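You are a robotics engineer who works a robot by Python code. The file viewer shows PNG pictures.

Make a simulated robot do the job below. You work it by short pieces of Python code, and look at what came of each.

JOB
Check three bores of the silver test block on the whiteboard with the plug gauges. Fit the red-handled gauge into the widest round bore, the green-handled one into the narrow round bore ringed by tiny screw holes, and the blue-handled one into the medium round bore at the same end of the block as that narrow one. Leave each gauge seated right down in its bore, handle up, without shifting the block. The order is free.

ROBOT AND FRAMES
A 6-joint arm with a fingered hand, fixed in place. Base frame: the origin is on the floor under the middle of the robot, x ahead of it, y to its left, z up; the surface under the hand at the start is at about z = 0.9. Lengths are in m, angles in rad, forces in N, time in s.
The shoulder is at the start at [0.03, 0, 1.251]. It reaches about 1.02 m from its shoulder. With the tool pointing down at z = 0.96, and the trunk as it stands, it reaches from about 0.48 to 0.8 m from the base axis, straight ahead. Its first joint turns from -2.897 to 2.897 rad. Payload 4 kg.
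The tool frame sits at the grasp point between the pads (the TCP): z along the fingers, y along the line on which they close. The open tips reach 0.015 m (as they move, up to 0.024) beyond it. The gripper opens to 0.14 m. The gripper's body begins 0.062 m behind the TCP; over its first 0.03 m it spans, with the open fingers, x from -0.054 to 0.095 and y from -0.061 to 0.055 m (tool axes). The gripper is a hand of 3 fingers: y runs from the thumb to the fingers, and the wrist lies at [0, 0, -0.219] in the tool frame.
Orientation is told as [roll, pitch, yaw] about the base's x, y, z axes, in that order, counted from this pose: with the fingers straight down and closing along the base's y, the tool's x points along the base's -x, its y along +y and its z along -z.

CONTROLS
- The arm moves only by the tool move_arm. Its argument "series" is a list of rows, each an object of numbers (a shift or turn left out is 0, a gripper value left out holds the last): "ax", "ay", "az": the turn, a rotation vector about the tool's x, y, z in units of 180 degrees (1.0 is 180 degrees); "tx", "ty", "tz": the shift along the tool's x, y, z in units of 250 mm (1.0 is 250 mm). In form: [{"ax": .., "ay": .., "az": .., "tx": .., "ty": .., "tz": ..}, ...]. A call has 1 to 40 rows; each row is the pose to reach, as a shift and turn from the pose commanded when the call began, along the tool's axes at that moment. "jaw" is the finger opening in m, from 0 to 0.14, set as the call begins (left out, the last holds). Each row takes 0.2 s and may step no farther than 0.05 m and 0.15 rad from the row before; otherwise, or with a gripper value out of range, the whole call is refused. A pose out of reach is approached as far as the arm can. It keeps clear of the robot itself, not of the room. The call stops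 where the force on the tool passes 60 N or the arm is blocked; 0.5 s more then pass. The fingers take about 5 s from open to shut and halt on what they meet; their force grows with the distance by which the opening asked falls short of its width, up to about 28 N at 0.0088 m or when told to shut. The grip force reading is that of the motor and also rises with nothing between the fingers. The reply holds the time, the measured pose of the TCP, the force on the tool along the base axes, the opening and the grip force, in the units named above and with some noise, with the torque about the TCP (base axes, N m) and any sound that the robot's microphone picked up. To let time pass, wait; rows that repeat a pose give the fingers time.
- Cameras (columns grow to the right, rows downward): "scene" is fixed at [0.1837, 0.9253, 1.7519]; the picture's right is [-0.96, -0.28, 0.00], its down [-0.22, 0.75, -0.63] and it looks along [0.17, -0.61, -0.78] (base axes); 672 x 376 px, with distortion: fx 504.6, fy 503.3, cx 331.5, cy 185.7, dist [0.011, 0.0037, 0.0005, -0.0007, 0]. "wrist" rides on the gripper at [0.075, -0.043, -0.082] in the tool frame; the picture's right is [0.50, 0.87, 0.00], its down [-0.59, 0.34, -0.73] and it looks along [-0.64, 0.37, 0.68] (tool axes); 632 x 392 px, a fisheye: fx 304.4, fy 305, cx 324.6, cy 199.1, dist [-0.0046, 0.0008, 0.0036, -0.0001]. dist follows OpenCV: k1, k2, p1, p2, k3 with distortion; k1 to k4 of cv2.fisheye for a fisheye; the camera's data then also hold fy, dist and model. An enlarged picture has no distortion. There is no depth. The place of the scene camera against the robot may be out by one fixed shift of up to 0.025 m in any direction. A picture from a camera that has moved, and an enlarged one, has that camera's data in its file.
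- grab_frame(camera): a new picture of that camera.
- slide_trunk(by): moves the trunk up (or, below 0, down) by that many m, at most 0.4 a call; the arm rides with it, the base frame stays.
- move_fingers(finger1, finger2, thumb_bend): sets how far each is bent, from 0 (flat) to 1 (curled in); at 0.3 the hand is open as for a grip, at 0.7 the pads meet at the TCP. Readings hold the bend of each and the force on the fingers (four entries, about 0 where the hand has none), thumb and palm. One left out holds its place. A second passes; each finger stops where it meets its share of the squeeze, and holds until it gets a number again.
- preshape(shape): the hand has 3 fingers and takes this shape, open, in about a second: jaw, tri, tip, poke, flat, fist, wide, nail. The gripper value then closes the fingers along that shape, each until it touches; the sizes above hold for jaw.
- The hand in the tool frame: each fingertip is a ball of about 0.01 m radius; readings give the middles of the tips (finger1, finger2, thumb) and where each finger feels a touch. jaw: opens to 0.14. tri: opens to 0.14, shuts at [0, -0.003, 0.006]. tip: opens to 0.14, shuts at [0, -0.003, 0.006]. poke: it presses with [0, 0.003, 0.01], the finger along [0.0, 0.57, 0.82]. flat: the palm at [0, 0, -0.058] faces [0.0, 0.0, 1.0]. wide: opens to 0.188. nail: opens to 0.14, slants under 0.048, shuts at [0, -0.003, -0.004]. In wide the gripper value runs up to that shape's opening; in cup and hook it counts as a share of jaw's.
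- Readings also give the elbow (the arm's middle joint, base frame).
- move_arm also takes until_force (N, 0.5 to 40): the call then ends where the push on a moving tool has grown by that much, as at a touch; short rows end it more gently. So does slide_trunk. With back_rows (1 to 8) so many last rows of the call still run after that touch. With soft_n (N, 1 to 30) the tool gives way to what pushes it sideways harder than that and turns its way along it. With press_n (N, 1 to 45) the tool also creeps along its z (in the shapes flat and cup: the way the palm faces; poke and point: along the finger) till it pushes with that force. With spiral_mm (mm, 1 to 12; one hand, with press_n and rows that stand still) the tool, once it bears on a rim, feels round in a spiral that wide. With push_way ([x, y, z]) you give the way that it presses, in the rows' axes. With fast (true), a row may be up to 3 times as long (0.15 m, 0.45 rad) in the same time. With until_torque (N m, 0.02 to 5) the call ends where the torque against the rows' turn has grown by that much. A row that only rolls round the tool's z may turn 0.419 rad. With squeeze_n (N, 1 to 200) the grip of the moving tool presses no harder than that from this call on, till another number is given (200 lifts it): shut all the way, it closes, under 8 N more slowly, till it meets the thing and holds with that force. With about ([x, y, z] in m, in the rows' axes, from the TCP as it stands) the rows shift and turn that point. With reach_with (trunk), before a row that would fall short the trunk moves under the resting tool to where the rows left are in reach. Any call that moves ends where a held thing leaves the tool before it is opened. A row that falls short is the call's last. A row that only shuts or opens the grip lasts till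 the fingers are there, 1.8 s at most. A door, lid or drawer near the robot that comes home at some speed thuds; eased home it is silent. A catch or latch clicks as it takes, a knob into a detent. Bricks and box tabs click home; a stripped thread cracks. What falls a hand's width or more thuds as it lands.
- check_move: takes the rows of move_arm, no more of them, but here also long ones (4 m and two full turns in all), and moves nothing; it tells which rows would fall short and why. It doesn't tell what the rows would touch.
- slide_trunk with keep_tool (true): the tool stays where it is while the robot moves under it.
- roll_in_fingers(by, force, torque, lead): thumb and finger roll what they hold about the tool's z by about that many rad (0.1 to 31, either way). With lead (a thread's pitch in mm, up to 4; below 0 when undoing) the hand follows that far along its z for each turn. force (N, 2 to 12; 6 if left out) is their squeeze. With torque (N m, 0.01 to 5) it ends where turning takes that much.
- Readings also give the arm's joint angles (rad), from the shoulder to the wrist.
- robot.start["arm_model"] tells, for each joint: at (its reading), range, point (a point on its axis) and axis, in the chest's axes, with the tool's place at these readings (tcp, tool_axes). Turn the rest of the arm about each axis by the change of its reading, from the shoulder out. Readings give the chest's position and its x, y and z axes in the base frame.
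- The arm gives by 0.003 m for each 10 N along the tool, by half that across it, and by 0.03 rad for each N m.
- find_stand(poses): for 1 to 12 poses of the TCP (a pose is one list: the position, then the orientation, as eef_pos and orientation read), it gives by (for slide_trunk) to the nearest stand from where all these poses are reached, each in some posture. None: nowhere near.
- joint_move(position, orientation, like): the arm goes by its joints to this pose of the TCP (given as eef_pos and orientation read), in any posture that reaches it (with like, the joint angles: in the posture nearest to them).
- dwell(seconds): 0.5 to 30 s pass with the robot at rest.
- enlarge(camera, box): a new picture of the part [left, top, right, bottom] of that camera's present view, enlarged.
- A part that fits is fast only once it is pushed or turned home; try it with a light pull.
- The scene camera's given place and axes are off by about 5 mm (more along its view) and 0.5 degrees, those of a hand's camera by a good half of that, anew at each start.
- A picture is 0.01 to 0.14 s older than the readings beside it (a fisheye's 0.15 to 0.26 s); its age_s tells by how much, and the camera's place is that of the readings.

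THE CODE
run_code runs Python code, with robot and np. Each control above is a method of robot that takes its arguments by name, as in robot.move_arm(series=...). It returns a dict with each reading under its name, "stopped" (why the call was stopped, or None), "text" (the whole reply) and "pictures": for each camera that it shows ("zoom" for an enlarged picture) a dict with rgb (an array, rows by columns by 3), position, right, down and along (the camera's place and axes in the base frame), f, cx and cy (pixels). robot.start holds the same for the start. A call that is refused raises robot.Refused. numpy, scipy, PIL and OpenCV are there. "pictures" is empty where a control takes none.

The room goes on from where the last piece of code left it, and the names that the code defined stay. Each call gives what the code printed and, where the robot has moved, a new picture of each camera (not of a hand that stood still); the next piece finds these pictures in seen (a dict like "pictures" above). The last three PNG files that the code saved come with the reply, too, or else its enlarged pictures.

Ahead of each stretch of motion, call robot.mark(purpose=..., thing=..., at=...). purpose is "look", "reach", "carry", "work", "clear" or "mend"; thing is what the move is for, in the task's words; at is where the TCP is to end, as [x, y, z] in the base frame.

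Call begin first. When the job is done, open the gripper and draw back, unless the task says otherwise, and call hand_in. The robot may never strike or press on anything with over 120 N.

Request:
begin()

```text
The code runs in /workdir/runs/start0.
clock: 0.0
eef_pos: [0.0974, 0.3234, 1.2131]
orientation: [0.001, 0.001, -0.001]
force: [0.0, -0.2, -0.2]
wrist_torque: [-0.02, 0.0, -0.01]
width: 0.1398
grasp_force: 0.1
shape: jaw
bend: [0.3, 0.3, 0.3]
finger forces: [0.0, 0.0, 0.0, 0.0, 0.0, 0.0]
fingertips: [[0.0703, 0.04, 0.0058], [-0.0709, 0.0393, 0.0056], [0.0, -0.0797, 0.0058]]
joint angles: [-1.367, -0.145, 0.0, 2.135, 0.0, 1.571, -0.204]
elbow: [0.0196, -0.0518, 1.6115]
trunk travel left (down, up): [-0.25, 0.34]
chest position: [0.0002, 0.0016, 1.2505]
chest axes: [[1.0, 0.0004, 0.0], [-0.0004, 1.0, -0.0001], [0.0, 0.0001, 1.0]]
at 0 s; pictures: scene, wrist
```

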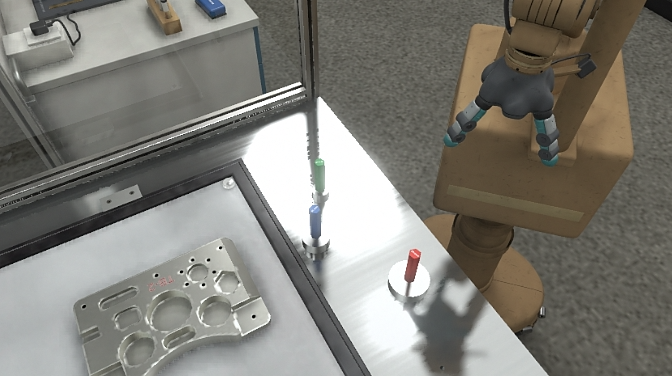

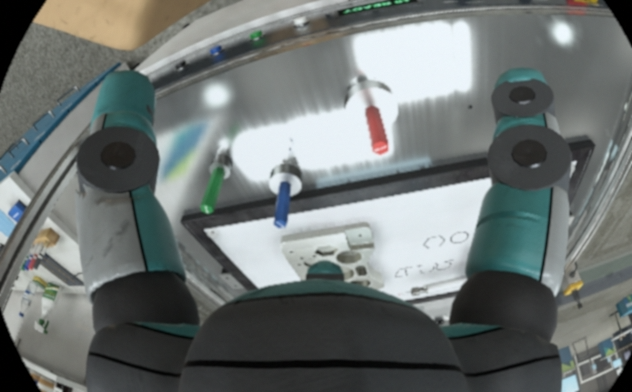

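```python
from PIL import Image
import cv2, json
print({k:v for k,v in robot.start.items() if k not in ('pictures','text')})
for c,p in robot.start['pictures'].items():
    print(c,{k:v for k,v in p.items() if k!='rgb'})
z1=robot.enlarge(camera='scene',box=[60,220,290,376])
z2=robot.enlarge(camera='scene',box=[280,140,450,310])
for z in (z1,z2):
    p=z['pictures']['zoom']; print(p['rgb'].shape,{k:v for k,v in p.items() if k!='rgb'})
print(z1['text'])
```

```text
{'stopped': None, 'clock': 0.0, 'eef_pos': [0.0974, 0.3234, 1.2131], 'orientation': [0.001, 0.001, -0.001], 'force': [0.0, -0.2, -0.2], 'wrist_torque': [-0.02, 0.0, -0.01], 'width': 0.1398, 'grasp_force': 0.1, 'shape': 'jaw', 'bend': [0.3, 0.3, 0.3], 'finger forces': [0.0, 0.0, 0.0, 0.0, 0.0, 0.0], 'fingertips': [[0.0703, 0.04, 0.0058], [-0.0709, 0.0393, 0.0056], [0.0, -0.0797, 0.0058]], 'joint angles': [-1.367, -0.145, 0.0, 2.135, 0.0, 1.571, -0.204], 'elbow': [0.0196, -0.0518, 1.6115], 'trunk travel left (down, up)': [-0.25, 0.34], 'chest position': [0.0002, 0.0016, 1.2505], 'chest axes': [[1.0, 0.0004, 0.0], [-0.0004, 1.0, -0.0001], [0.0, 0.0001, 1.0]], 'arm_model': {'at': [-1.36642, -0.14539, 0.0, 2.13471, -0.00017, 1.5708, -0.2049], 'range': [[-2.86234, 2.86234], [-0.90757, 1.46608], [0.0, 0.0], [0.48869, 2.9147], [-2.86234, 2.86234], [-2.00713, 2.00713], [-3.00197, 3.00197]], 'point': [[0.0299, -0.0001, -0.1654], [0.0299, -0.0002, 0.0002], [0.0267, -0.0157, 0.1083], [0.0192, -0.0519, 0.3604], [0.0769, 0.2262, 0.1808], [0.0972, 0.3241, 0.1808], [0.0972, 0.3241, 0.1158]], 'axis': [[0.0, 0.0001, -1.0], [0.0, 0.0, 0.0], [0.0, 0.0, 0.0], [0.0, 0.0, 0.0], [0.203, 0.9792, 0.0001], [-0.9792, 0.203, -0.0001], [0.0001, 0.0002, -1.0]], 'slides': [False, False, False, False, False, False, False], 'tcp': [0.0972, 0.3242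, -0.0382], 'tool_axes': [[-1.0, -0.0004, -0.0001], [-0.0004, 1.0, 0.0002], [0.0001, 0.0002, -1.0]]}}
scene {'position': array([0.1837, 0.9253, 1.7519]), 'right': array([-0.9608, -0.2773,  0.    ]), 'down': array([-0.2152,  0.7454, -0.6309]), 'along': array([ 0.175 , -0.6062, -0.7758]), 'f': 504.6, 'cx': 331.5, 'cy': 185.7, 'fy': 503.3, 'dist': array([ 0.011 ,  0.0037,  0.0005, -0.0007,  0.    ]), 'model': 'radial', 'age_s': 0.124}
wrist {'position': array([0.023 , 0.2808, 1.2935]), 'right': array([-5.012e-01,  8.653e-01,  1.000e-04]), 'down': array([0.5873, 0.3402, 0.7344]), 'along': array([ 0.6355,  0.3681, -0.6787]), 'f': 304.4, 'cx': 324.6, 'cy': 199.1, 'fy': 305.0, 'dist': array([-0.0046,  0.0008,  0.0036, -0.0001]), 'model': 'fisheye', 'age_s': 0.237}
(378, 672, 3) {'position': array([0.1837, 0.9253, 1.7519]), 'right': array([-0.9608, -0.2773,  0.    ]), 'down': array([-0.2152,  0.7454, -0.6309]), 'along': array([ 0.175 , -0.6062, -0.7758]), 'f': 1219.8, 'cx': 712.5, 'cy': -82.7, 'age_s': 0.124}
(378, 672, 3) {'position': array([0.1837, 0.9253, 1.7519]), 'right': array([-0.9608, -0.2773,  0.    ]), 'down': array([-0.2152,  0.7454, -0.6309]), 'along': array([ 0.175 , -0.6062, -0.7758]), 'f': 1119.0, 'cx': 261.6, 'cy': 101.5, 'age_s': 0.124}
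2.42 times; it has an f, cx and cy of its own
at 0 s; pictures: 002_zoom.png, 003_zoom.png
```

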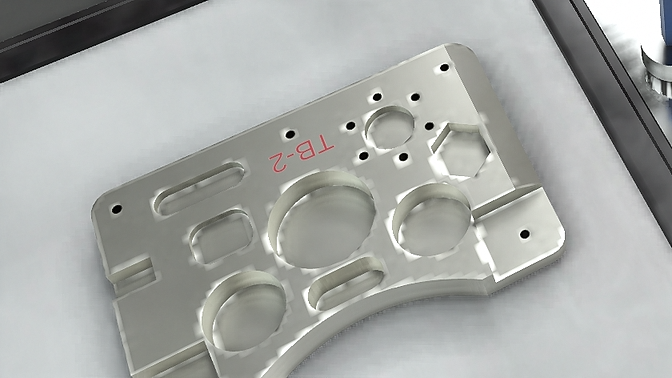

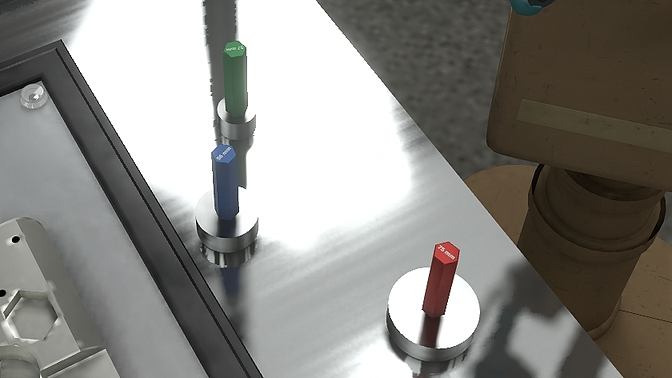

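```python
Z={}
def zoom(name,cam,box):
    r=robot.enlarge(camera=cam,box=box); p=r['pictures']['zoom']; Z[name]=p
    print(name,r['text'],p['rgb'].shape,{k:v for k,v in p.items() if k in('f','cx','cy')})
    return p
zoom('sg','scene',[270,150,370,206])
zoom('sb','scene',[260,200,372,263])
zoom('sr','scene',[352,242,464,305])
```

```text
sg 6.72 times; it has an f, cx and cy of its own (378, 672, 3) {'f': 3389.7, 'cx': 413.1, 'cy': 240.6}
sb 5.98 times; it has an f, cx and cy of its own (378, 672, 3) {'f': 3018.2, 'cx': 428.6, 'cy': -85.8}
sr 5.98 times; it has an f, cx and cy of its own (378, 672, 3) {'f': 3018.2, 'cx': -121.3, 'cy': -337.5}
at 0 s; pictures: 004_zoom.png, 005_zoom.png, 006_zoom.png
```

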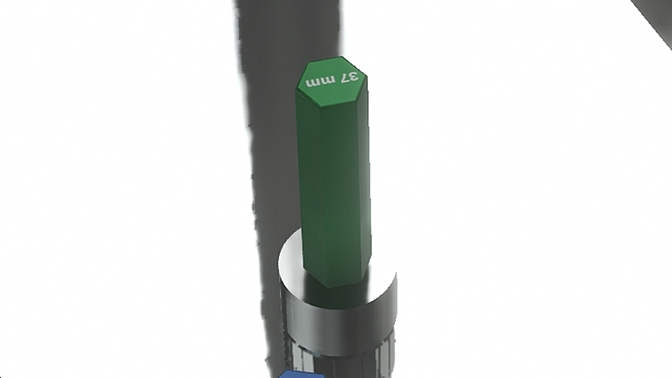

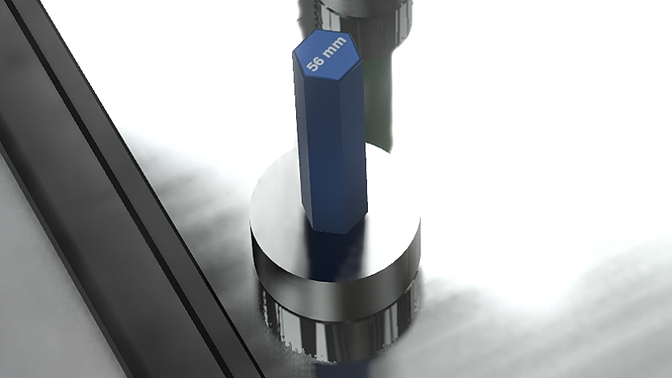

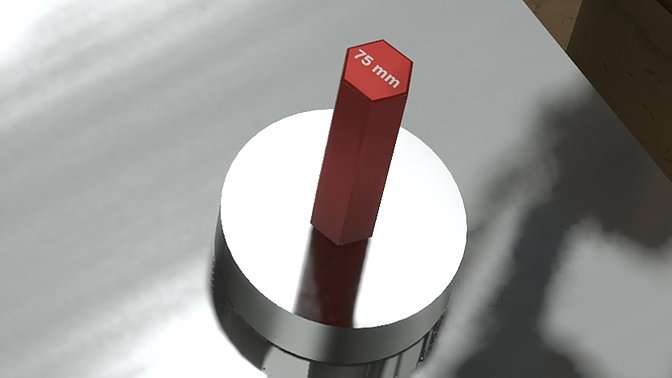

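```python
zoom('wr','wrist',[320,70,420,165])
zoom('wbg','wrist',[180,135,320,235])
zoom('wblk','wrist',[265,210,400,295])
for k in('wr','wbg','wblk'): print({a:b for a,b in Z[k].items() if a!='rgb'})
```

```text
wr 5.73 times; it has an f, cx and cy of its own (632, 632, 3) {'f': 1744.3, 'cx': 27.9, 'cy': 821.6}
wbg 4.08 times; it has an f, cx and cy of its own (632, 632, 3) {'f': 1243.1, 'cx': 650.7, 'cy': 380.0}
wblk 4.44 times; it has an f, cx and cy of its own (632, 632, 3) {'f': 1352.4, 'cx': 277.8, 'cy': 66.9}
{'position': array([0.023 , 0.2808, 1.2935]), 'right': array([-5.012e-01,  8.653e-01,  1.000e-04]), 'down': array([0.5873, 0.3402, 0.7344]), 'along': array([ 0.6355,  0.3681, -0.6787]), 'f': 1744.3, 'cx': 27.9, 'cy': 821.6, 'age_s': 0.237}
{'position': array([0.023 , 0.2808, 1.2935]), 'right': array([-5.012e-01,  8.653e-01,  1.000e-04]), 'down': array([0.5873, 0.3402, 0.7344]), 'along': array([ 0.6355,  0.3681, -0.6787]), 'f': 1243.1, 'cx': 650.7, 'cy': 380.0, 'age_s': 0.237}
{'position': array([0.023 , 0.2808, 1.2935]), 'right': array([-5.012e-01,  8.653e-01,  1.000e-04]), 'down': array([0.5873, 0.3402, 0.7344]), 'along': array([ 0.6355,  0.3681, -0.6787]), 'f': 1352.4, 'cx': 277.8, 'cy': 66.9, 'age_s': 0.237}
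at 0 s; pictures: 007_zoom.png, 008_zoom.png, 009_zoom.png
```

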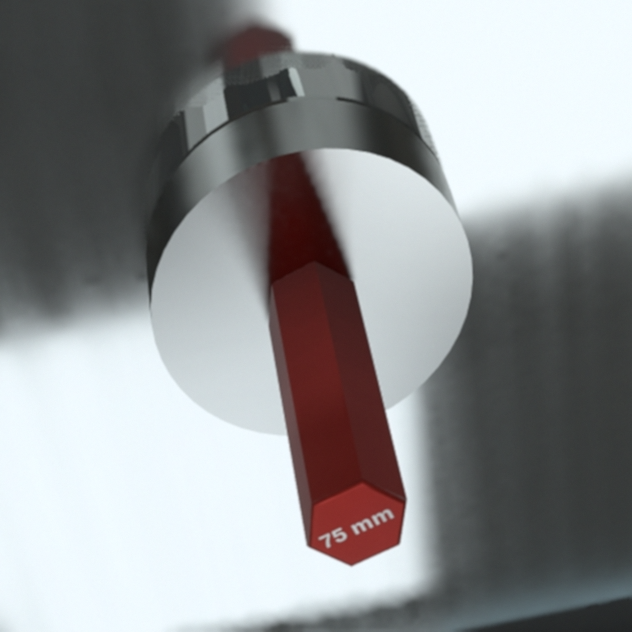

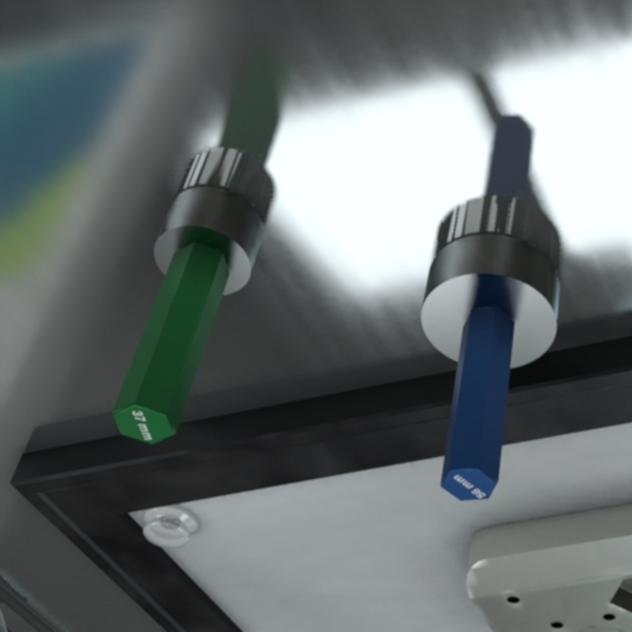

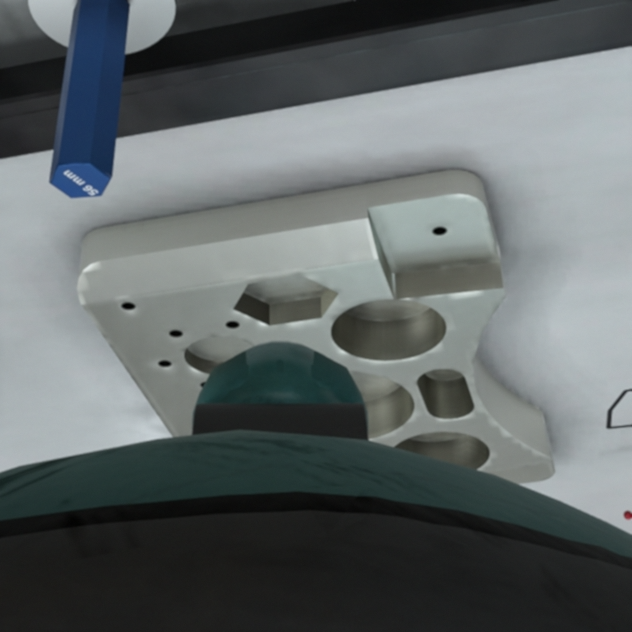

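```python
zoom('s_small','scene',[160,245,260,301])
zoom('s_big','scene',[120,280,232,343])
zoom('s_med','scene',[175,280,287,343])
```

```text
s_small 6.73 times; it has an f, cx and cy of its own (378, 672, 3) {'f': 3397.1, 'cx': 1152.1, 'cy': -399.5}
s_big 5.98 times; it has an f, cx and cy of its own (378, 672, 3) {'f': 3018.2, 'cx': 1262.9, 'cy': -563.6}
s_med 5.98 times; it has an f, cx and cy of its own (378, 672, 3) {'f': 3018.2, 'cx': 935.7, 'cy': -564.1}
at 0 s; pictures: 010_zoom.png, 011_zoom.png, 012_zoom.png
```

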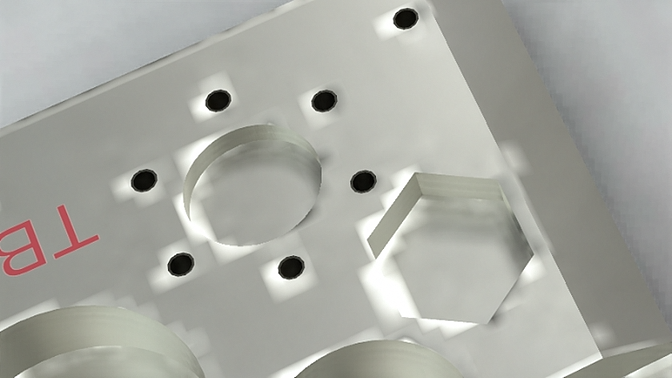

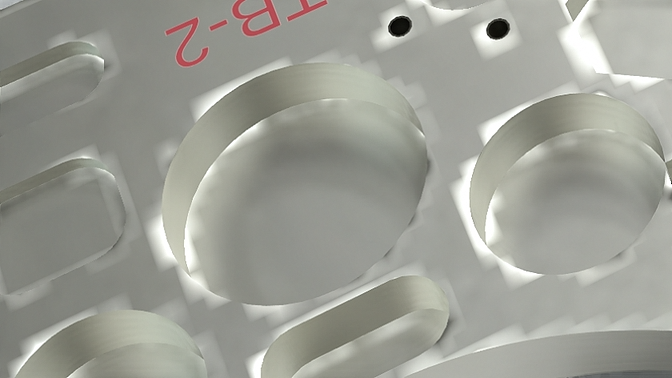

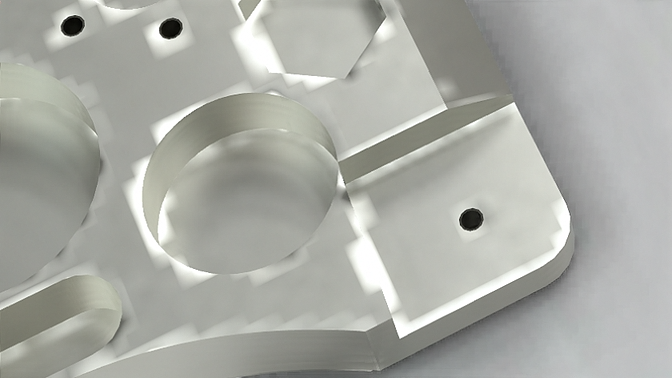

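```python
def ray(p,uv):
    u,v=uv
    if p.get('model')=='fisheye':
        K=np.array([[p['f'],0,p['cx']],[0,p['fy'],p['cy']],[0,0,1]])
        x,y=cv2.fisheye.undistortPoints(np.array([[[u,v]]],float),K,np.array(p['dist'],float))[0,0]
    elif p.get('model')=='radial':
        K=np.array([[p['f'],0,p['cx']],[0,p['fy'],p['cy']],[0,0,1]])
        x,y=cv2.undistortPoints(np.array([[[u,v]]],float),K,np.array(p['dist'],float))[0,0]
    else:
        x=(u-p['cx'])/p['f']; y=(v-p['cy'])/p['f']
    d=x*np.array(p['right'])+y*np.array(p['down'])+np.array(p['along'])
    return np.array(p['position'],float),d/np.linalg.norm(d)
def proj(p,X):
    X=np.atleast_2d(X)-np.array(p['position'])
    c=np.stack([X@p['right'],X@p['down'],X@p['along']],1)
    if p.get('model')=='fisheye':
        r=np.hypot(c[:,0],c[:,1]); th=np.arctan2(r,c[:,2]); k=p['dist']
        td=th*(1+k[0]*th**2+k[1]*th**4+k[2]*th**6+k[3]*th**8)
        return np.stack([p['cx']+p['f']*td*c[:,0]/r,p['cy']+p['fy']*td*c[:,1]/r],1)
    if p.get('model')=='radial':
        K=np.array([[p['f'],0,p['cx']],[0,p['fy'],p['cy']],[0,0,1]])
        return cv2.projectPoints(c,np.zeros(3),np.zeros(3),K,np.array(p['dist'],float))[0][:,0]
    return np.stack([p['cx']+p['f']*c[:,0]/c[:,2],p['cy']+p['f']*c[:,1]/c[:,2]],1)
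def tri(*obs):
    A=np.zeros((3,3));b=np.zeros(3);R=[]
    for p,uv in obs:
        o,d=ray(p,uv);M=np.eye(3)-np.outer(d,d);A+=M;b+=M@o;R.append((o,M))
    X=np.linalg.solve(A,b)
    return X,[M@(X-o) for o,M in R]
def onz(p,uv,z):
    o,d=ray(p,uv); return o+d*(z-o[2])/d[2]
np.set_printoptions(precision=4,suppress=True,linewidth=160)
pairs={'red':(('sr',(377,70)),('wr',(357,523.5))),
'blue':(('sb',(327,55)),('wbg',(469,484))),
'green':(('sg',(331.5,81.5)),('wbg',(144,424))),
'h_corner':(('s_small',(405,18)),('wblk',(128,305.5))),
'h_step':(('s_med',(471,219)),('wblk',(439.5,230.5))),
'h1':(('s_small',(363,181.5)),('wblk',(232.5,324.5))),
'h2':(('s_small',(324,101)),('wblk',(175.5,333))),
'h3':(('s_small',(218,100.5)),('wblk',(164.5,363.5)))}
for k,(a,b) in pairs.items():
    X,r=tri((Z[a[0]],a[1]),(Z[b[0]],b[1])); print(k,X,r[0]*1000)
```

```text
red [0.1754 0.4485 1.0099] [ 2.613  -1.1963  0.7276]
blue [0.3673 0.4054 1.0105] [ 1.5839 -1.3708  1.345 ]
green [0.3916 0.2938 1.0119] [ 1.0125 -1.1793  1.2854]
h_corner [0.5268 0.4934 0.9431] [ 1.4412 -1.3     1.2988]
h_step [0.4204 0.5989 0.928 ] [ 2.1089 -1.3556  1.1336]
h1 [0.5167 0.544  0.9429] [ 1.6544 -1.3704  1.319 ]
h2 [0.5375 0.5239 0.9428] [ 1.561  -1.3727  1.3558]
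h3 [0.5654 0.5319 0.9429] [ 1.5149 -1.3753  1.376 ]
at 0 s; pictures: none, as the robot has not moved
```

```python
hexs={'red':[('sr',[(383,39),(412,62),(406,93),(372,101),(342,79),(348,47)]),('wr',[(363,482),(405,501),(400,545),(352,566),(308,545),(313,502)])],
'blue':[('sb',[(317,29),(349,33),(361,59),(338,80),(305,76),(293,50)]),('wbg',[(449,470),(478,467),(497,481),(489,497),(461,500),(441,486)])],
'green':[('sg',[(308,61),(343,56),(367,76),(356,101),(321,107),(297,86)]),('wbg',[(113,414),(135,404),(165,413),(175,433),(154,443),(123,434)])]}
for k,L in hexs.items():
    for n,pts in L:
        P=np.array([onz(Z[n],q,1.0105) for q in pts]); c=P.mean(0); d=P-c
        a=np.arctan2(d[:,1],d[:,0]); m=np.angle(np.exp(6j*a).mean())/6
        print(k,n,c,'R',np.hypot(d[:,0],d[:,1]).mean().round(4),'corner angle',np.degrees(m).round(1))
from scipy.ndimage import map_coordinates, gaussian_filter
from scipy.optimize import least_squares
from scipy.spatial.transform import Rotation as Rot
def circ(c,r,a): 
    a=np.asarray(a); return np.array(c)+r*np.stack([np.cos(a),np.sin(a),0*a],1)
def overlay(p,curves=(),pts=(),name='o.png',s=2):
    im=cv2.resize(np.ascontiguousarray(p['rgb']).astype(np.uint8),None,fx=s,fy=s,interpolation=cv2.INTER_CUBIC)
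    for C in curves:
        for q in proj(p,C): cv2.circle(im,(int(round((q[0]+.5)*s-.5)),int(round((q[1]+.5)*s-.5))),1,(255,0,255),-1)
    for Q in pts:
        for q in Q: cv2.circle(im,(int(round((q[0]+.5)*s-.5)),int(round((q[1]+.5)*s-.5))),1,(0,255,0),-1)
    Image.fromarray(im).save(name)
def fitc(p,pts,z):
    P=np.array([onz(p,q,z) for q in pts])[:,:2]
    f=lambda v:np.hypot(*(P-v[:2]).T)-v[2]
    c=P.mean(0); r=least_squares(f,[*c,0.03],loss='soft_l1',f_scale=0.0002)
    return r.x,np.std(r.fun)
print('big',fitc(Z['s_big'],[(320,63),(400,90),(427,160),(380,260),(270,305),(185,272),(162,208),(215,103)],0.943))
print('med',fitc(Z['s_med'],[(256,93),(320,120),(339,170),(300,245),(225,274),(158,243),(142,195),(180,121)],0.943))
print('small',fitc(Z['s_small'],[(262,124),(310,144),(322,175),(295,226),(240,246),(192,222),(183,193),(210,143)],0.943))
print('med wrist',fitc(Z['wblk'],[(331,331),(446,328),(388,298),(388,360),(350,308),(425,307),(350,353),(425,352)],0.943))
print('red',fitc(Z['sr'],[(221,200),(467,230),(330,109),(355,328),(255,135),(440,295),(260,290),(430,148)],0.925), fitc(Z['wr'],[(151,305),(472,275),(330,148),(285,436),(200,200),(430,185),(200,405),(430,378)],0.925))
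```

```text
red sr [0.1727 0.4505 1.0105] R 0.0106 corner angle -28.8
red wr [0.1782 0.4474 1.0105] R 0.0107 corner angle -28.6
blue sb [0.3654 0.4075 1.0105] R 0.0104 corner angle 6.6
blue wbg [0.3702 0.4046 1.0105] R 0.0106 corner angle 8.1
green sg [0.3905 0.2947 1.0105] R 0.0105 corner angle 28.1
green wbg [0.3959 0.2927 1.0105] R 0.0105 corner angle -28.5
big (array([0.5571, 0.6357, 0.0375]), np.float64(0.0001951810324387827))
med (array([0.4816, 0.6143, 0.0279]), np.float64(0.00014802052002955672))
small (array([0.5428, 0.555 , 0.0185]), np.float64(0.00011362725340510289))
med wrist (array([0.4868, 0.6113, 0.0277]), np.float64(0.0006116935503001521))
red (array([0.1722, 0.45  , 0.0377]), np.float64(9.024097708895295e-05)) (array([0.1787, 0.4478, 0.0375]), np.float64(0.000229694663941012))
at 0 s; pictures: none, as the robot has not moved
```

```python
S0=robot.start['pictures']['scene']; W0=robot.start['pictures']['wrist']
print('post',onz(S0,(316,98),0.9),'wall',onz(S0,(0,205),0.9),'board corner',onz(S0,(241,159),0.92),onz(S0,(372,376),0.92))
poses=[[0.177,0.448,0.98,0,0,np.radians(31)],[0.177,0.448,1.07,0,0,np.radians(31)],
[0.561,0.634,1.00,0,0,np.radians(31)],[0.561,0.634,1.09,0,0,np.radians(31)],
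[0.394,0.293,0.98,0,0,np.radians(30)],[0.394,0.293,1.08,0,0,np.radians(30)],
[0.547,0.553,1.01,0,0,np.radians(15)],[0.369,0.405,0.98,0,0,np.radians(7.5)],[0.486,0.612,1.0,0,0,np.radians(40)],[0.486,0.612,1.12,0,0,np.radians(40)]]
r=robot.find_stand(poses=poses); print(r['text'])
for q in poses: print(q, robot.find_stand(poses=[q])['text'])
```

```text
post [ 0.4933 -0.0055  0.9   ] wall [1.0293 0.5024 0.9   ] board corner [0.5856 0.2574 0.92  ] [0.1974 0.6404 0.92  ]
by: None
[0.177, 0.448, 0.98, 0, 0, np.float64(0.5410520681182421)] by: 0.0
[0.177, 0.448, 1.07, 0, 0, np.float64(0.5410520681182421)] by: 0.0
[0.561, 0.634, 1.0, 0, 0, np.float64(0.5410520681182421)] by: None
[0.561, 0.634, 1.09, 0, 0, np.float64(0.5410520681182421)] by: None
[0.394, 0.293, 0.98, 0, 0, np.float64(0.5235987755982988)] by: 0.0
[0.394, 0.293, 1.08, 0, 0, np.float64(0.5235987755982988)] by: 0.0
[0.547, 0.553, 1.01, 0, 0, np.float64(0.2617993877991494)] by: 0.0
[0.369, 0.405, 0.98, 0, 0, np.float64(0.1308996938995747)] by: 0.0
[0.486, 0.612, 1.0, 0, 0, np.float64(0.6981317007977318)] by: None
[0.486, 0.612, 1.12, 0, 0, np.float64(0.6981317007977318)] by: None
at 0 s; pictures: scene, wrist
```

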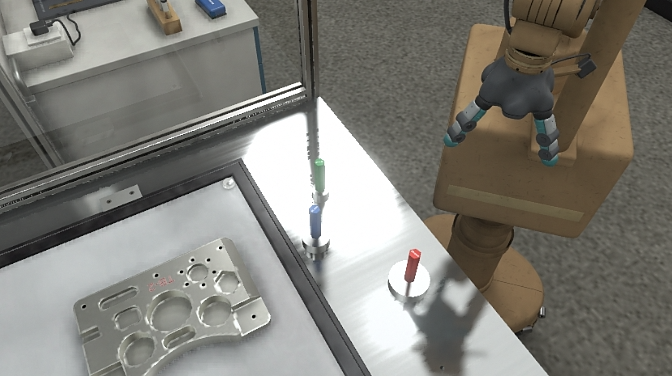

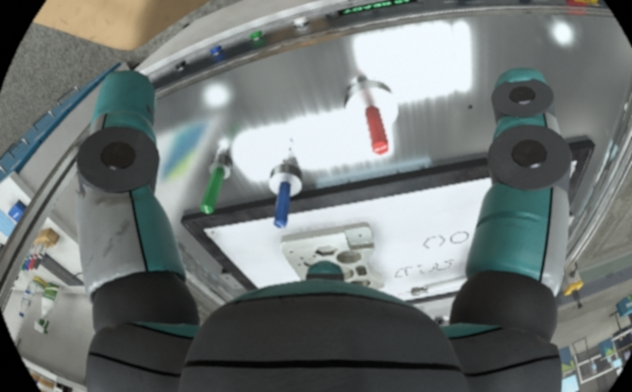

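```python
R0=np.diag([-1.,1,-1])
def Rof(rpy): return Rot.from_euler('xyz',rpy).as_matrix()@R0
def rpyof(R): return Rot.from_matrix(R@R0.T).as_euler('xyz')
def Rlean(yaw,lean,dirn):
    # fingers lean toward base direction dirn (deg)
    d=np.radians(dirn); ax=np.array([np.sin(d),-np.cos(d),0])
    return Rot.from_rotvec(ax*np.radians(lean)).as_matrix()@Rof([0,0,np.radians(yaw)])
print(Rlean(0,20,50)[:,2])
def ok(p,R):
    t=robot.find_stand(poses=[[*map(float,p),*map(float,rpyof(R))]]); return t['text']
dirn=50.1; u=np.array([np.cos(np.radians(dirn)),np.sin(np.radians(dirn)),0])
for lean,yaw,z in[(0,30,1.0),(0,30,1.05),(17,140,1.0),(17,140,1.05),(17,20,1.0),(20,20,1.0)]:
    lo,hi=0.7,0.9
    for i in range(8):
        m=(lo+hi)/2
        t=ok(np.array([0.03,0,z])+u*m,Rlean(yaw,lean,dirn))
        if 'None' in t: hi=m
        else: lo=m;tt=t
    print(lean,yaw,z,lo,tt)
zoom('hand','scene',[425,50,600,175])
zoom('f1','wrist',[440,50,600,330])
```

```text
[ 0.2198  0.262  -0.9397]
0 30 1.0 0.7578125 by: 0.0
0 30 1.05 0.75859375 by: 0.0
17 140 1.0 0.7 by: 0.0
17 140 1.05 0.7 by: 0.0
17 20 1.0 0.8218750000000001 by: 0.0
20 20 1.0 0.83203125 by: 0.0
hand 3.02 times; it has an f, cx and cy of its own (378, 672, 3) {'f': 1521.8, 'cx': -209.1, 'cy': 410.0}
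f1 1.42 times; it has an f, cx and cy of its own (632, 632, 3) {'f': 433.5, 'cx': -86.7, 'cy': 341.5}
at 0 s; pictures: scene, wrist, 073_zoom.png, 074_zoom.png
```

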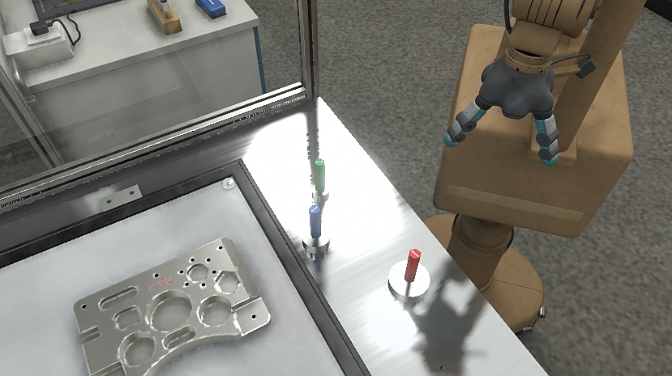

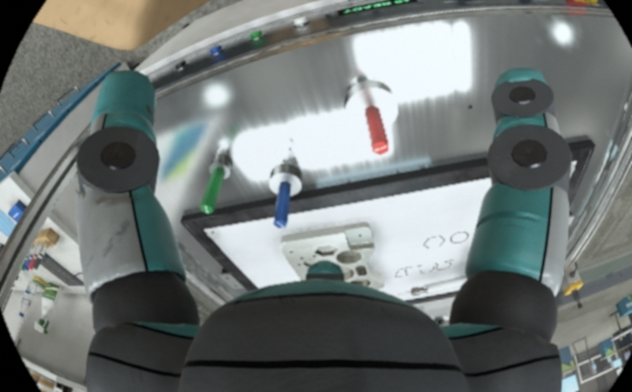

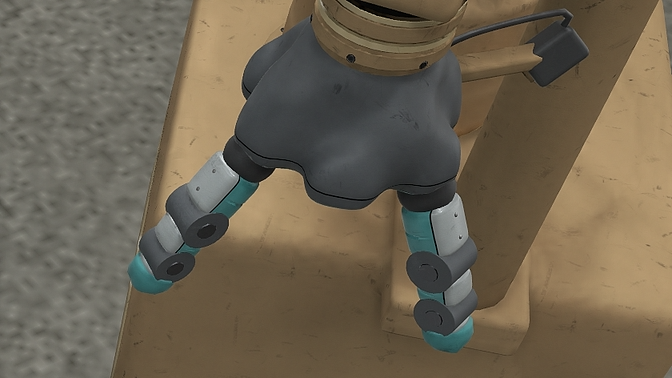

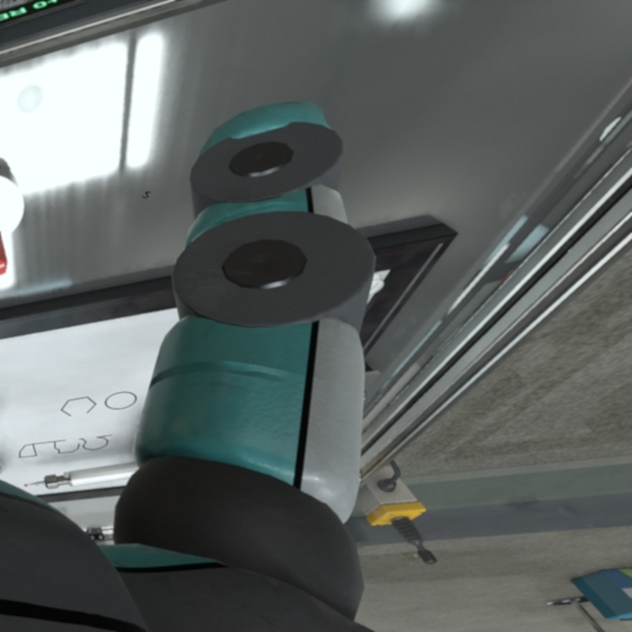

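```python
for i in range(4):
    r=robot.grab_frame(camera='wrist'); p=r['pictures']['wrist']
    print({k:v for k,v in r.items() if k not in('pictures',)}, p['position'],p['along'])
cmdP=np.array([0.0975,0.3243,1.2125]); cmdR=Rof([0,0,0])
def row(P,R,P0=None,Rb=None):
    P0=cmdP if P0 is None else P0; Rb=cmdR if Rb is None else Rb
    t=Rb.T@(np.array(P)-P0)/0.25; a=Rot.from_matrix(Rb.T@R).as_rotvec()/np.pi
    return dict(tx=float(t[0]),ty=float(t[1]),tz=float(t[2]),ax=float(a[0]),ay=float(a[1]),az=float(a[2]))
Rg=Rlean(31.3,21,61.3)
print(robot.check_move(series=[row([0.174,0.443,1.06],Rg),row([0.174,0.443,0.99],Rg),row([0.174,0.443,1.08],Rg),row([0.557,0.629,1.08],Rlean(20,21,50)),row([0.557,0.629,1.0],Rlean(20,21,50))])['text'])
for lean in (14,15,16,17):
    print(lean,robot.check_move(series=[row([0.174,0.443,1.08],Rg),row([0.557,0.629,1.05],Rlean(20,lean,50)),row([0.557,0.629,1.0],Rlean(20,lean,50))])['text'])
```

```text
{'stopped': None, 'text': 'taken', 'taken': ''} [0.023  0.2808 1.2935] [ 0.6355  0.3681 -0.6787]
{'stopped': None, 'text': 'taken', 'taken': ''} [0.023  0.2808 1.2935] [ 0.6355  0.3681 -0.6787]
{'stopped': None, 'text': 'taken', 'taken': ''} [0.023  0.2808 1.2935] [ 0.6355  0.3681 -0.6787]
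{'stopped': None, 'text': 'taken', 'taken': ''} [0.023  0.2808 1.2935] [ 0.6355  0.3681 -0.6787]
would fall short: row 1, 2, 3, 4, 5 (row 1: the arm would meet the robot's body; short by 0.103 m and 0.332 rad; another posture of the arm reaches the last pose; with reach_with the robot looks for a place from which the rows are in reach)
fingertips at the last pose, as now bent (base frame): [[0.48, 0.647, 0.98], [0.607, 0.688, 1.023], [0.587, 0.558, 0.98]]
14 would fall short: row 1, 2, 3 (row 1: the arm would meet the robot's body; short by 0.086 m and 0.297 rad; another posture of the arm reaches the last pose; with reach_with the robot looks for a place from which the rows are in reach)
fingertips at the last pose, as now bent (base frame): [[0.479, 0.645, 0.984], [0.608, 0.69, 1.014], [0.586, 0.556, 0.984]]
15 would fall short: row 1, 2, 3 (row 1: the arm would meet the robot's body; short by 0.086 m and 0.297 rad; another posture of the arm reaches the last pose; with reach_with the robot looks for a place from which the rows are in reach)
fingertips at the last pose, as now bent (base frame): [[0.479, 0.645, 0.984], [0.608, 0.69, 1.015], [0.586, 0.556, 0.984]]
16 would fall short: row 1, 2, 3 (row 1: the arm would meet the robot's body; short by 0.086 m and 0.297 rad; another posture of the arm reaches the last pose; with reach_with the robot looks for a place from which the rows are in reach)
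fingertips at the last pose, as now bent (base frame): [[0.479, 0.645, 0.983], [0.608, 0.69, 1.016], [0.586, 0.557, 0.983]]
17 would fall short: row 1, 2, 3 (row 1: the arm would meet the robot's body; short by 0.086 m and 0.297 rad; another posture of the arm reaches the last pose; with reach_with the robot looks for a place from which the rows are in reach)
fingertips at the last pose, as now bent (base frame): [[0.479, 0.646, 0.982], [0.608, 0.689, 1.018], [0.586, 0.557, 0.983]]
at 0 s; pictures: scene, wrist
```

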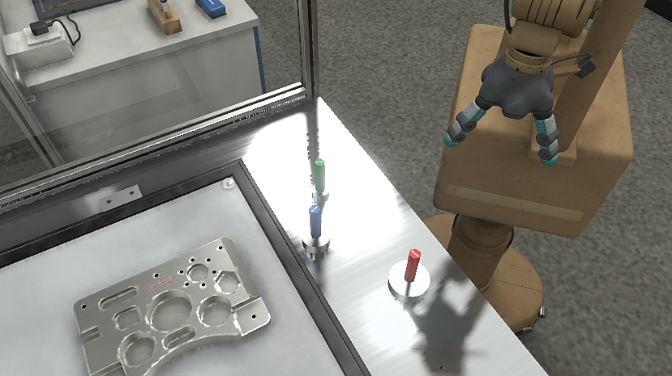

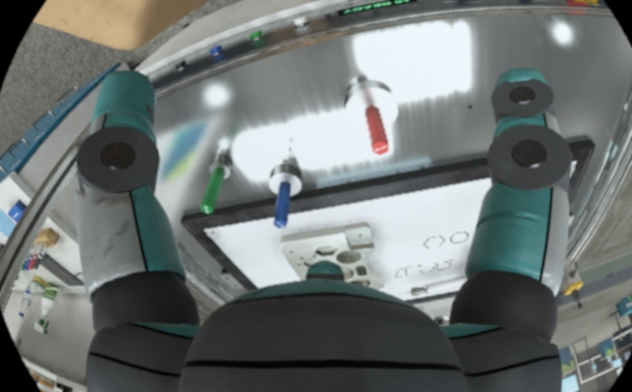

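```python
def chk(L): return robot.check_move(series=[row(P,R) for P,R in L])['text'].split('\n')[0]
for yaw,dirn in[(31.3,61.3),(-28.7,1.3),(-28.7,61.3),(31.3,1.3),(91.3,121.3),(91.3,61.3)]:
    Rg=Rlean(yaw,21,dirn)
    print(yaw,dirn,[ok([0.174,0.443,z],Rg) for z in(0.99,1.06,1.1)])
    print('   ',chk([([0.16,0.43,1.19],Rlean(yaw/2,10,dirn)),([0.174,0.443,1.12],Rg),([0.174,0.443,1.06],Rg),([0.174,0.443,0.99],Rg)]))
for q in[(436,196),(583,235),(633,150),(473,27)]: print(onz(S0,q,1.085),onz(S0,q,1.0))
```

```text
31.3 61.3 ['by: -0.2', 'by: -0.2', 'by: -0.1']
    would fall short: row 1, 2, 3, 4 (row 1: the arm would meet the robot's body; short by 0.019 m and 0.052 rad; the last pose is in reach with the trunk moved by -0.05 m; with reach_with the robot looks for a place from which the rows are in reach)
-28.7 1.3 ['by: 0.0', 'by: None', 'by: None']
    would fall short: row 1, 2, 3, 4 (row 1: the arm would meet the robot's body; short by 0.049 m and 0.122 rad; another posture of the arm reaches the last pose; with reach_with the robot looks for a place from which the rows are in reach)
-28.7 61.3 ['by: -0.2', 'by: -0.2', 'by: -0.1']
    would fall short: row 1, 2, 3, 4 (row 1: the arm would meet the robot's body; short by 0.019 m and 0.052 rad; the last pose is in reach with the trunk moved by -0.05 m; with reach_with the robot looks for a place from which the rows are in reach)
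31.3 1.3 ['by: 0.0', 'by: None', 'by: None']
    would fall short: row 1, 2, 3, 4 (row 1: the arm would meet the robot's body; short by 0.052 m and 0.14 rad; another posture of the arm reaches the last pose; with reach_with the robot looks for a place from which the rows are in reach)
91.3 121.3 ['by: 0.0', 'by: 0.0', 'by: 0.1']
    would fall short: row 1, 2, 3, 4 (row 1: the arm would meet the robot's body; short by 0.019 m and 0.122 rad; another posture of the arm reaches the last pose; with reach_with the robot looks for a place from which the rows are in reach)
91.3 61.3 ['by: -0.2', 'by: -0.2', 'by: -0.1']
    would fall short: row 1, 2, 3, 4 (row 1: the arm would meet the robot's body; short by 0.022 m and 0.14 rad; the last pose is in reach with the trunk moved by -0.05 m; with reach_with the robot looks for a place from which the rows are in reach)
[0.1597 0.377  1.085 ] [0.1567 0.3072 1.    ]
[-0.0742  0.3906  1.085 ] [-0.1071  0.3224  1.    ]
[-0.1648  0.1735  1.085 ] [-0.2092  0.0776  1.    ]
[ 0.1532 -0.1364  1.085 ] [ 0.1493 -0.2717  1.    ]
at 0 s; pictures: scene, wrist
```

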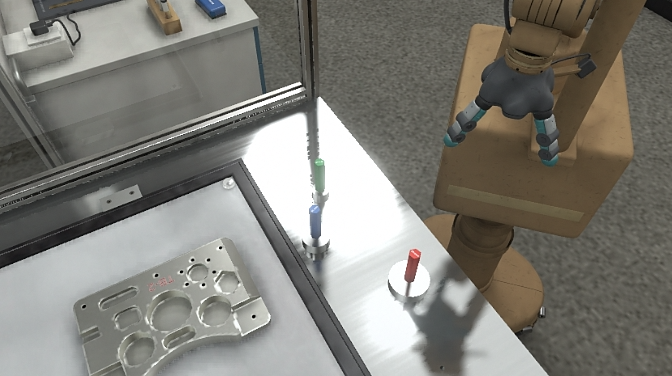

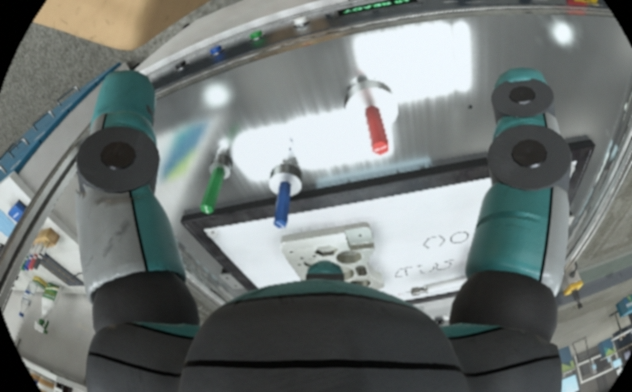

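```python
Rv=Rof([0,0,0])
for L in ([([0.16,0.43,1.19],Rv)],[([0.13,0.48,1.2125],Rv)],[([0.174,0.443,1.2125],Rv),([0.174,0.443,1.1],Rv),([0.174,0.443,0.99],Rv)],
          [([0.0975,0.3243,1.26],Rv),([0.174,0.443,1.26],Rv),([0.174,0.443,1.1],Rv),([0.174,0.443,0.99],Rv)],
          [([0.394,0.293,1.2125],Rv),([0.394,0.293,1.0],Rv)],[([0.369,0.405,1.2125],Rv),([0.369,0.405,1.0],Rv)],[([0.369,0.405,1.08],Rv),([0.369,0.405,1.0],Rv)],
          [([0.174,0.443,1.08],Rv)]):
    print([l[0] for l in L],chk(L))
zoom('body','scene',[380,0,672,260])
```

```text
[[0.16, 0.43, 1.19]] would fall short: row 1 (row 1: the arm would meet the robot's body; short by 0.049 m and 0.0 rad; the last pose is in reach with the trunk moved by 0.15 m; with reach_with the robot looks for a place from which the rows are in reach)
[[0.13, 0.48, 1.2125]] would fall short: row 1 (row 1: the arm would meet the robot's body; short by 0.092 m and 0.0 rad; the last pose is in reach with the trunk moved by 0.15 m; with reach_with the robot looks for a place from which the rows are in reach)
[[0.174, 0.443, 1.2125], [0.174, 0.443, 1.1], [0.174, 0.443, 0.99]] would fall short: row 1, 2, 3 (row 1: the arm would meet the robot's body; short by 0.062 m and 0.0 rad; another posture of the arm reaches the last pose; with reach_with the robot looks for a place from which the rows are in reach)
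[[0.0975, 0.3243, 1.26], [0.174, 0.443, 1.26], [0.174, 0.443, 1.1], [0.174, 0.443, 0.99]] would fall short: row 2, 3, 4 (row 2: the arm would meet the robot's body; short by 0.068 m and 0.0 rad; another posture of the arm reaches the last pose; with reach_with the robot looks for a place from which the rows are in reach)
[[0.394, 0.293, 1.2125], [0.394, 0.293, 1.0]] every row is in reach
[[0.369, 0.405, 1.2125], [0.369, 0.405, 1.0]] would fall short: row 1, 2 (row 1: the arm would meet the robot's body; short by 0.113 m and 0.0 rad; another posture of the arm reaches the last pose; with reach_with the robot looks for a place from which the rows are in reach)
[[0.369, 0.405, 1.08], [0.369, 0.405, 1.0]] would fall short: row 1, 2 (row 1: the arm would meet the robot's body; short by 0.193 m and 0.0 rad; another posture of the arm reaches the last pose; with reach_with the robot looks for a place from which the rows are in reach)
[[0.174, 0.443, 1.08]] would fall short: row 1 (row 1: the arm would meet the robot's body; short by 0.118 m and 0.0 rad; another posture of the arm reaches the last pose; with reach_with the robot looks for a place from which the rows are in reach)
body 1.45 times; it has an f, cx and cy of its own (378, 672, 3) {'f': 731.6, 'cx': 179.1, 'cy': 269.6}
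at 0 s; pictures: scene, wrist, 119_zoom.png
```

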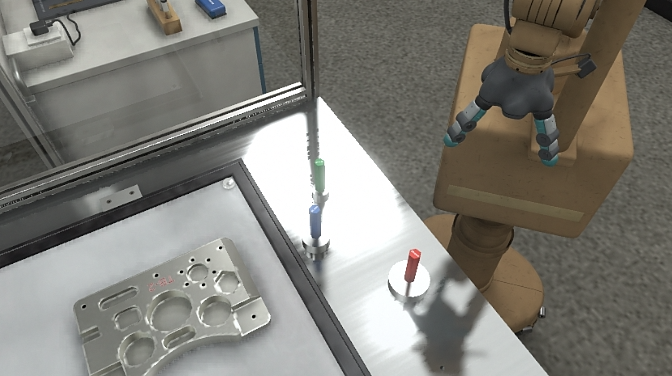

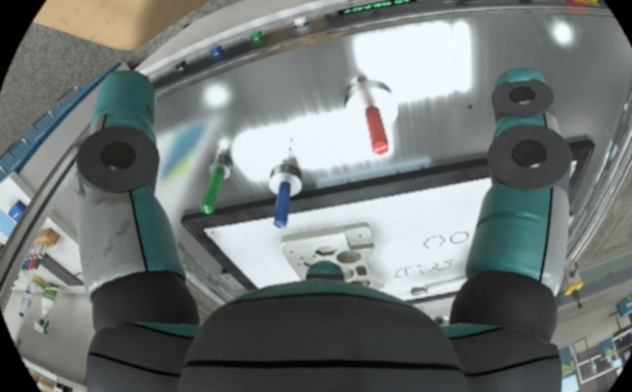

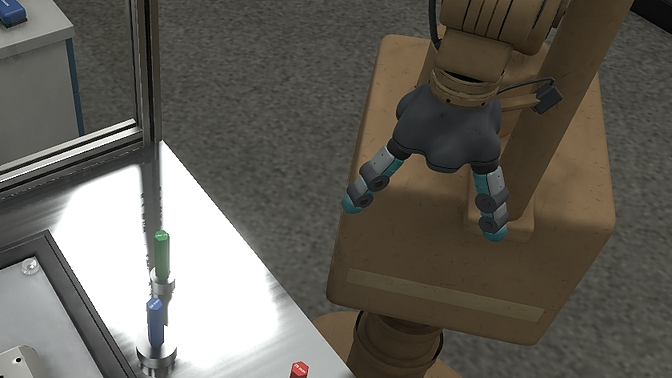

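```python
import re
def pol(az,r,z): return np.array([0.03+r*np.cos(np.radians(az)),r*np.sin(np.radians(az)),z])
def j24(r,zrel):
    D=np.hypot(r,zrel); a=np.degrees(np.arctan2(r,zrel)-np.arccos((0.364**2+D*D-0.4239**2)/(2*0.364*D)))
    return round(a,1), round(np.degrees(np.arccos((D*D-0.364**2-0.4239**2)/(2*0.364*0.4239))),1)
azs=list(range(40,95,5))
for r,z in[(0.36,1.21),(0.40,1.21),(0.45,1.21),(0.5,1.21),(0.47,1.12),(0.47,1.07),(0.47,1.0),(0.55,1.1),(0.65,1.1),(0.74,1.08),(0.74,1.0)]:
    L=[(pol(35,0.36,1.2125),Rv),(pol(35,r,1.2125),Rv) if r<0.6 else (pol(35,0.6,1.2),Rv),(pol(35,r,z),Rv)]+[(pol(a,r,z),Rv) for a in azs]
    t=chk(L); m=re.search(r'\(row (\d+): ([^;]*); short by ([\d.]+)',t)
    if m:
        i=int(m.group(1))-4
        print(r,z,j24(r,z+0.219-1.251),'row',m.group(1),'az limit',azs[i]-np.degrees(float(m.group(3))/r) if i>=0 else None,m.group(2))
    else: print(r,z,j24(r,z+0.219-1.251),t)
```

```text
0.36 1.21 (np.float64(-3.3), np.float64(119.3)) row 14 az limit 84.42957699178366 the arm would meet the robot's body
0.4 1.21 (np.float64(3.0), np.float64(113.0)) row 12 az limit 77.564929370694 the arm would meet the robot's body
0.45 1.21 (np.float64(10.5), np.float64(104.6)) row 7 az limit 49.779717866585834 the arm would meet the robot's body
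0.5 1.21 (np.float64(17.8), np.float64(95.7)) row 6 az limit 45.874703875058074 the arm would meet the robot's body
0.47 1.12 (np.float64(20.8), np.float64(105.7)) row 8 az limit 55.24566935955274 the arm would meet the robot's body
0.47 1.07 (np.float64(26.1), np.float64(106.9)) row 12 az limit 79.51237634456952 the arm would meet the robot's body
0.47 1.0 (np.float64(34.5), np.float64(107.0)) row 13 az limit 80.73329301498323 the arm would meet the robot's body
0.55 1.1 (np.float64(33.1), np.float64(90.9)) row 13 az limit 80.62468592809189 the arm would meet the robot's body
0.65 1.1 (np.float64(47.0), np.float64(68.1)) row 14 az limit 86.20966381682686 the arm would meet the robot's body
0.74 1.08 (np.float64(64.9), np.float64(39.6)) row 14 az limit 86.2060902754851 the arm would meet the robot's body
0.74 1.0 (np.float64(70.9), np.float64(40.0)) row 14 az limit 86.12866354641335 the arm would meet the robot's body
at 0 s; pictures: scene, wrist
```

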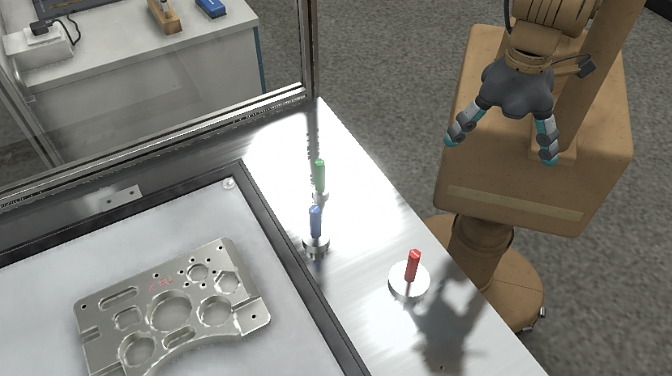

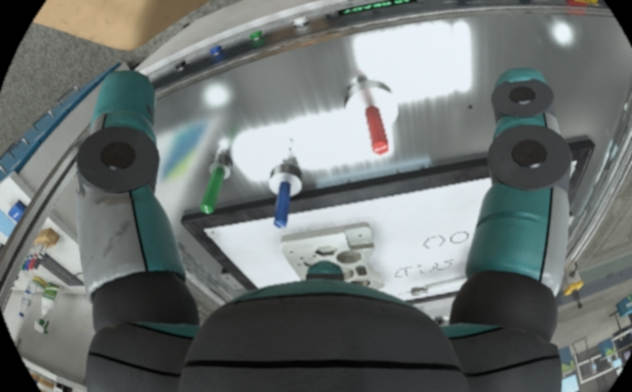

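```python
from scipy.interpolate import PchipInterpolator, CubicSpline
def path(W,vmax=0.035,wmax=0.11,nmin=3,P0=None,Rb=None,kind='pchip'):
    P0=cmdP if P0 is None else P0; Rb=cmdR if Rb is None else Rb
    Ps=np.array([P0]+[w[0] for w in W],float)
    As=np.array([np.zeros(3)]+[Rot.from_matrix(Rb.T@w[1]).as_rotvec() for w in W])
    d=np.maximum(np.linalg.norm(np.diff(Ps,axis=0),axis=1)/vmax,np.linalg.norm(np.diff(As,axis=0),axis=1)/wmax)+1e-6
    s=np.r_[0,np.cumsum(d)]
    f=PchipInterpolator(s,np.c_[Ps,As])
    ss=np.linspace(0,s[-1],600);Y=f(ss)
    dd=np.maximum(np.linalg.norm(np.diff(Y[:,:3],axis=0),axis=1)/vmax,np.linalg.norm(np.diff(Y[:,3:],axis=0),axis=1)/wmax)+1e-12
    L=np.r_[0,np.cumsum(dd)]
    n=nmin
    while True:
        v=np.minimum(1,np.minimum(np.arange(1,n+1),np.arange(n,0,-1))/3.0)
        if v.sum()>=L[-1]: break
        n+=1
    q=f(np.interp(np.cumsum(v)/v.sum()*L[-1],L,ss))
    return [(y[:3],Rb@Rot.from_rotvec(y[3:]).as_matrix()) for y in q]
LOG=[]
def go(pl,**kw):
    global cmdP,cmdR,last
    r=robot.move_arm(series=[row(P,R) for P,R in pl],**kw); last=r
    if r['stopped'] is None and not any(k in kw for k in('soft_n','press_n')):
        cmdP=np.array(pl[-1][0],float);cmdR=pl[-1][1]
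    else:
        cmdP=np.array(r['eef_pos']);cmdR=Rof(r['orientation'])
    LOG.append((cmdP.copy(),cmdR.copy(),r))
    print(r['text'])
    print('meas-aim mm',(np.array(r['eef_pos'])-pl[-1][0])*1000,'deg',np.degrees(Rot.from_matrix(Rof(r['orientation'])@pl[-1][1].T).as_rotvec()))
    return r
via=(pol(41,0.475,1.09),Rlean(40,0,0))
leg1=path([(pol(60,0.345,1.205),Rlean(10,0,0)),(pol(43,0.385,1.18),Rlean(22,0,0)),(pol(39.5,0.43,1.135),Rlean(31,0,0)),via])
print(len(leg1),chk(leg1))
for yaw in(91.3,31.3):
    Rg=Rlean(yaw,21,121.3)
    hov=np.array([0.181,0.441,1.052])
    leg2=path([(pol(56,0.485,1.065),Rlean((40+yaw)/2,10,121.3)),(hov,Rg)],P0=via[0],Rb=via[1])
    rest=[([0.18,0.443,0.995],Rg),([0.18,0.443,1.035],Rg),([0.36,0.56,1.075],Rlean(yaw-35,21,86.3)),([0.557,0.629,1.06],Rlean(yaw-71.3,21,50)),([0.557,0.629,1.015],Rlean(yaw-71.3,21,50))]
    print(len(leg2),chk(leg1+leg2+rest))
for lean in (15,16,17,18):
    print(lean,chk(leg1+[([0.557,0.629,1.05],Rlean(20,lean,50)),([0.557,0.629,1.01],Rlean(20,lean,50))]))
```

```text
13 every row is in reach
11 every row is in reach
10 every row is in reach
15 every row is in reach
16 every row is in reach
17 every row is in reach
18 every row is in reach
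at 0 s; pictures: scene, wrist
```

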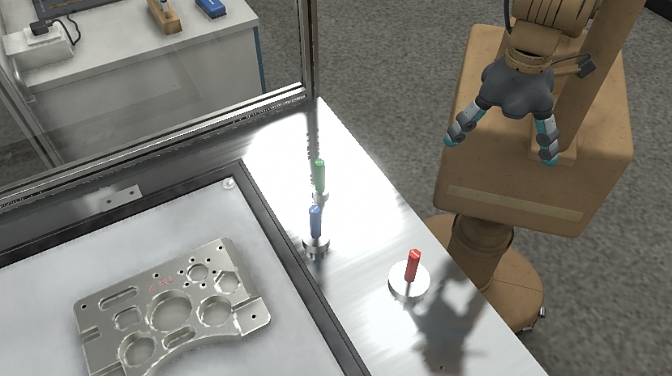

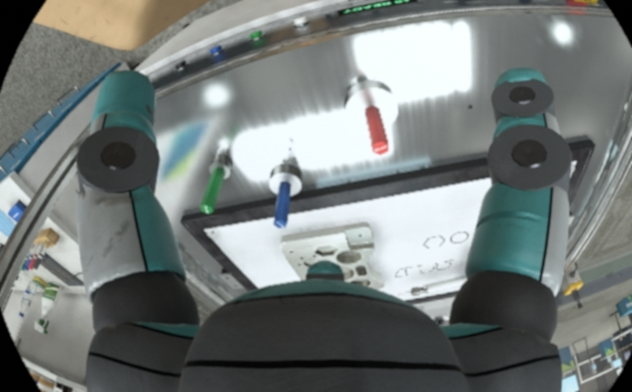

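```python
zoom('s_far','scene',[70,285,182,348]); zoom('s_far2','scene',[85,313,197,376])
robot.mark(purpose='reach',thing='red-handled gauge',at=[0.18,0.443,0.995])
r=go(leg1,jaw=0.05)
```

```text
s_far 5.98 times; it has an f, cx and cy of its own (378, 672, 3) {'f': 3018.2, 'cx': 1559.7, 'cy': -592.7}
s_far2 5.98 times; it has an f, cx and cy of its own (378, 672, 3) {'f': 3018.2, 'cx': 1470.4, 'cy': -759.6}
clock: 3.1
eef_pos: [0.3885, 0.3123, 1.0897]
orientation: [0.0, 0.005, 0.698]
force: [0.5, -0.3, -0.2]
wrist_torque: [0.03, 0.01, 0.0]
width: 0.0503
grasp_force: 0.1
shape: jaw
bend: [0.56, 0.56, 0.55]
finger forces: [0.0, 0.0, 0.1, 0.0, 0.1, 0.0]
fingertips: [[0.0304, 0.0173, 0.0052], [-0.0302, 0.017, 0.0049], [-0.0003, -0.0361, 0.005]]
joint angles: [-0.717, 0.483, 0.0, 2.478, -0.002, 1.574, -1.552]
elbow: [0.1569, 0.1123, 1.5733]
joints allow a turn about the tool's z of: [4.538, -1.396]
trunk travel left (down, up): [-0.25, 0.34]
chest position: [0.0004, 0.0016, 1.2505]
chest axes: [[1.0, 0.0, -0.0002], [0.0, 1.0, -0.0002], [0.0002, 0.0002, 1.0]]
meas-aim mm [ 0.0129  0.672  -0.3   ] deg [-0.1841  0.2195 -0.0075]
at 3 s; pictures: scene, wrist, 141_zoom.png, 142_zoom.png
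```

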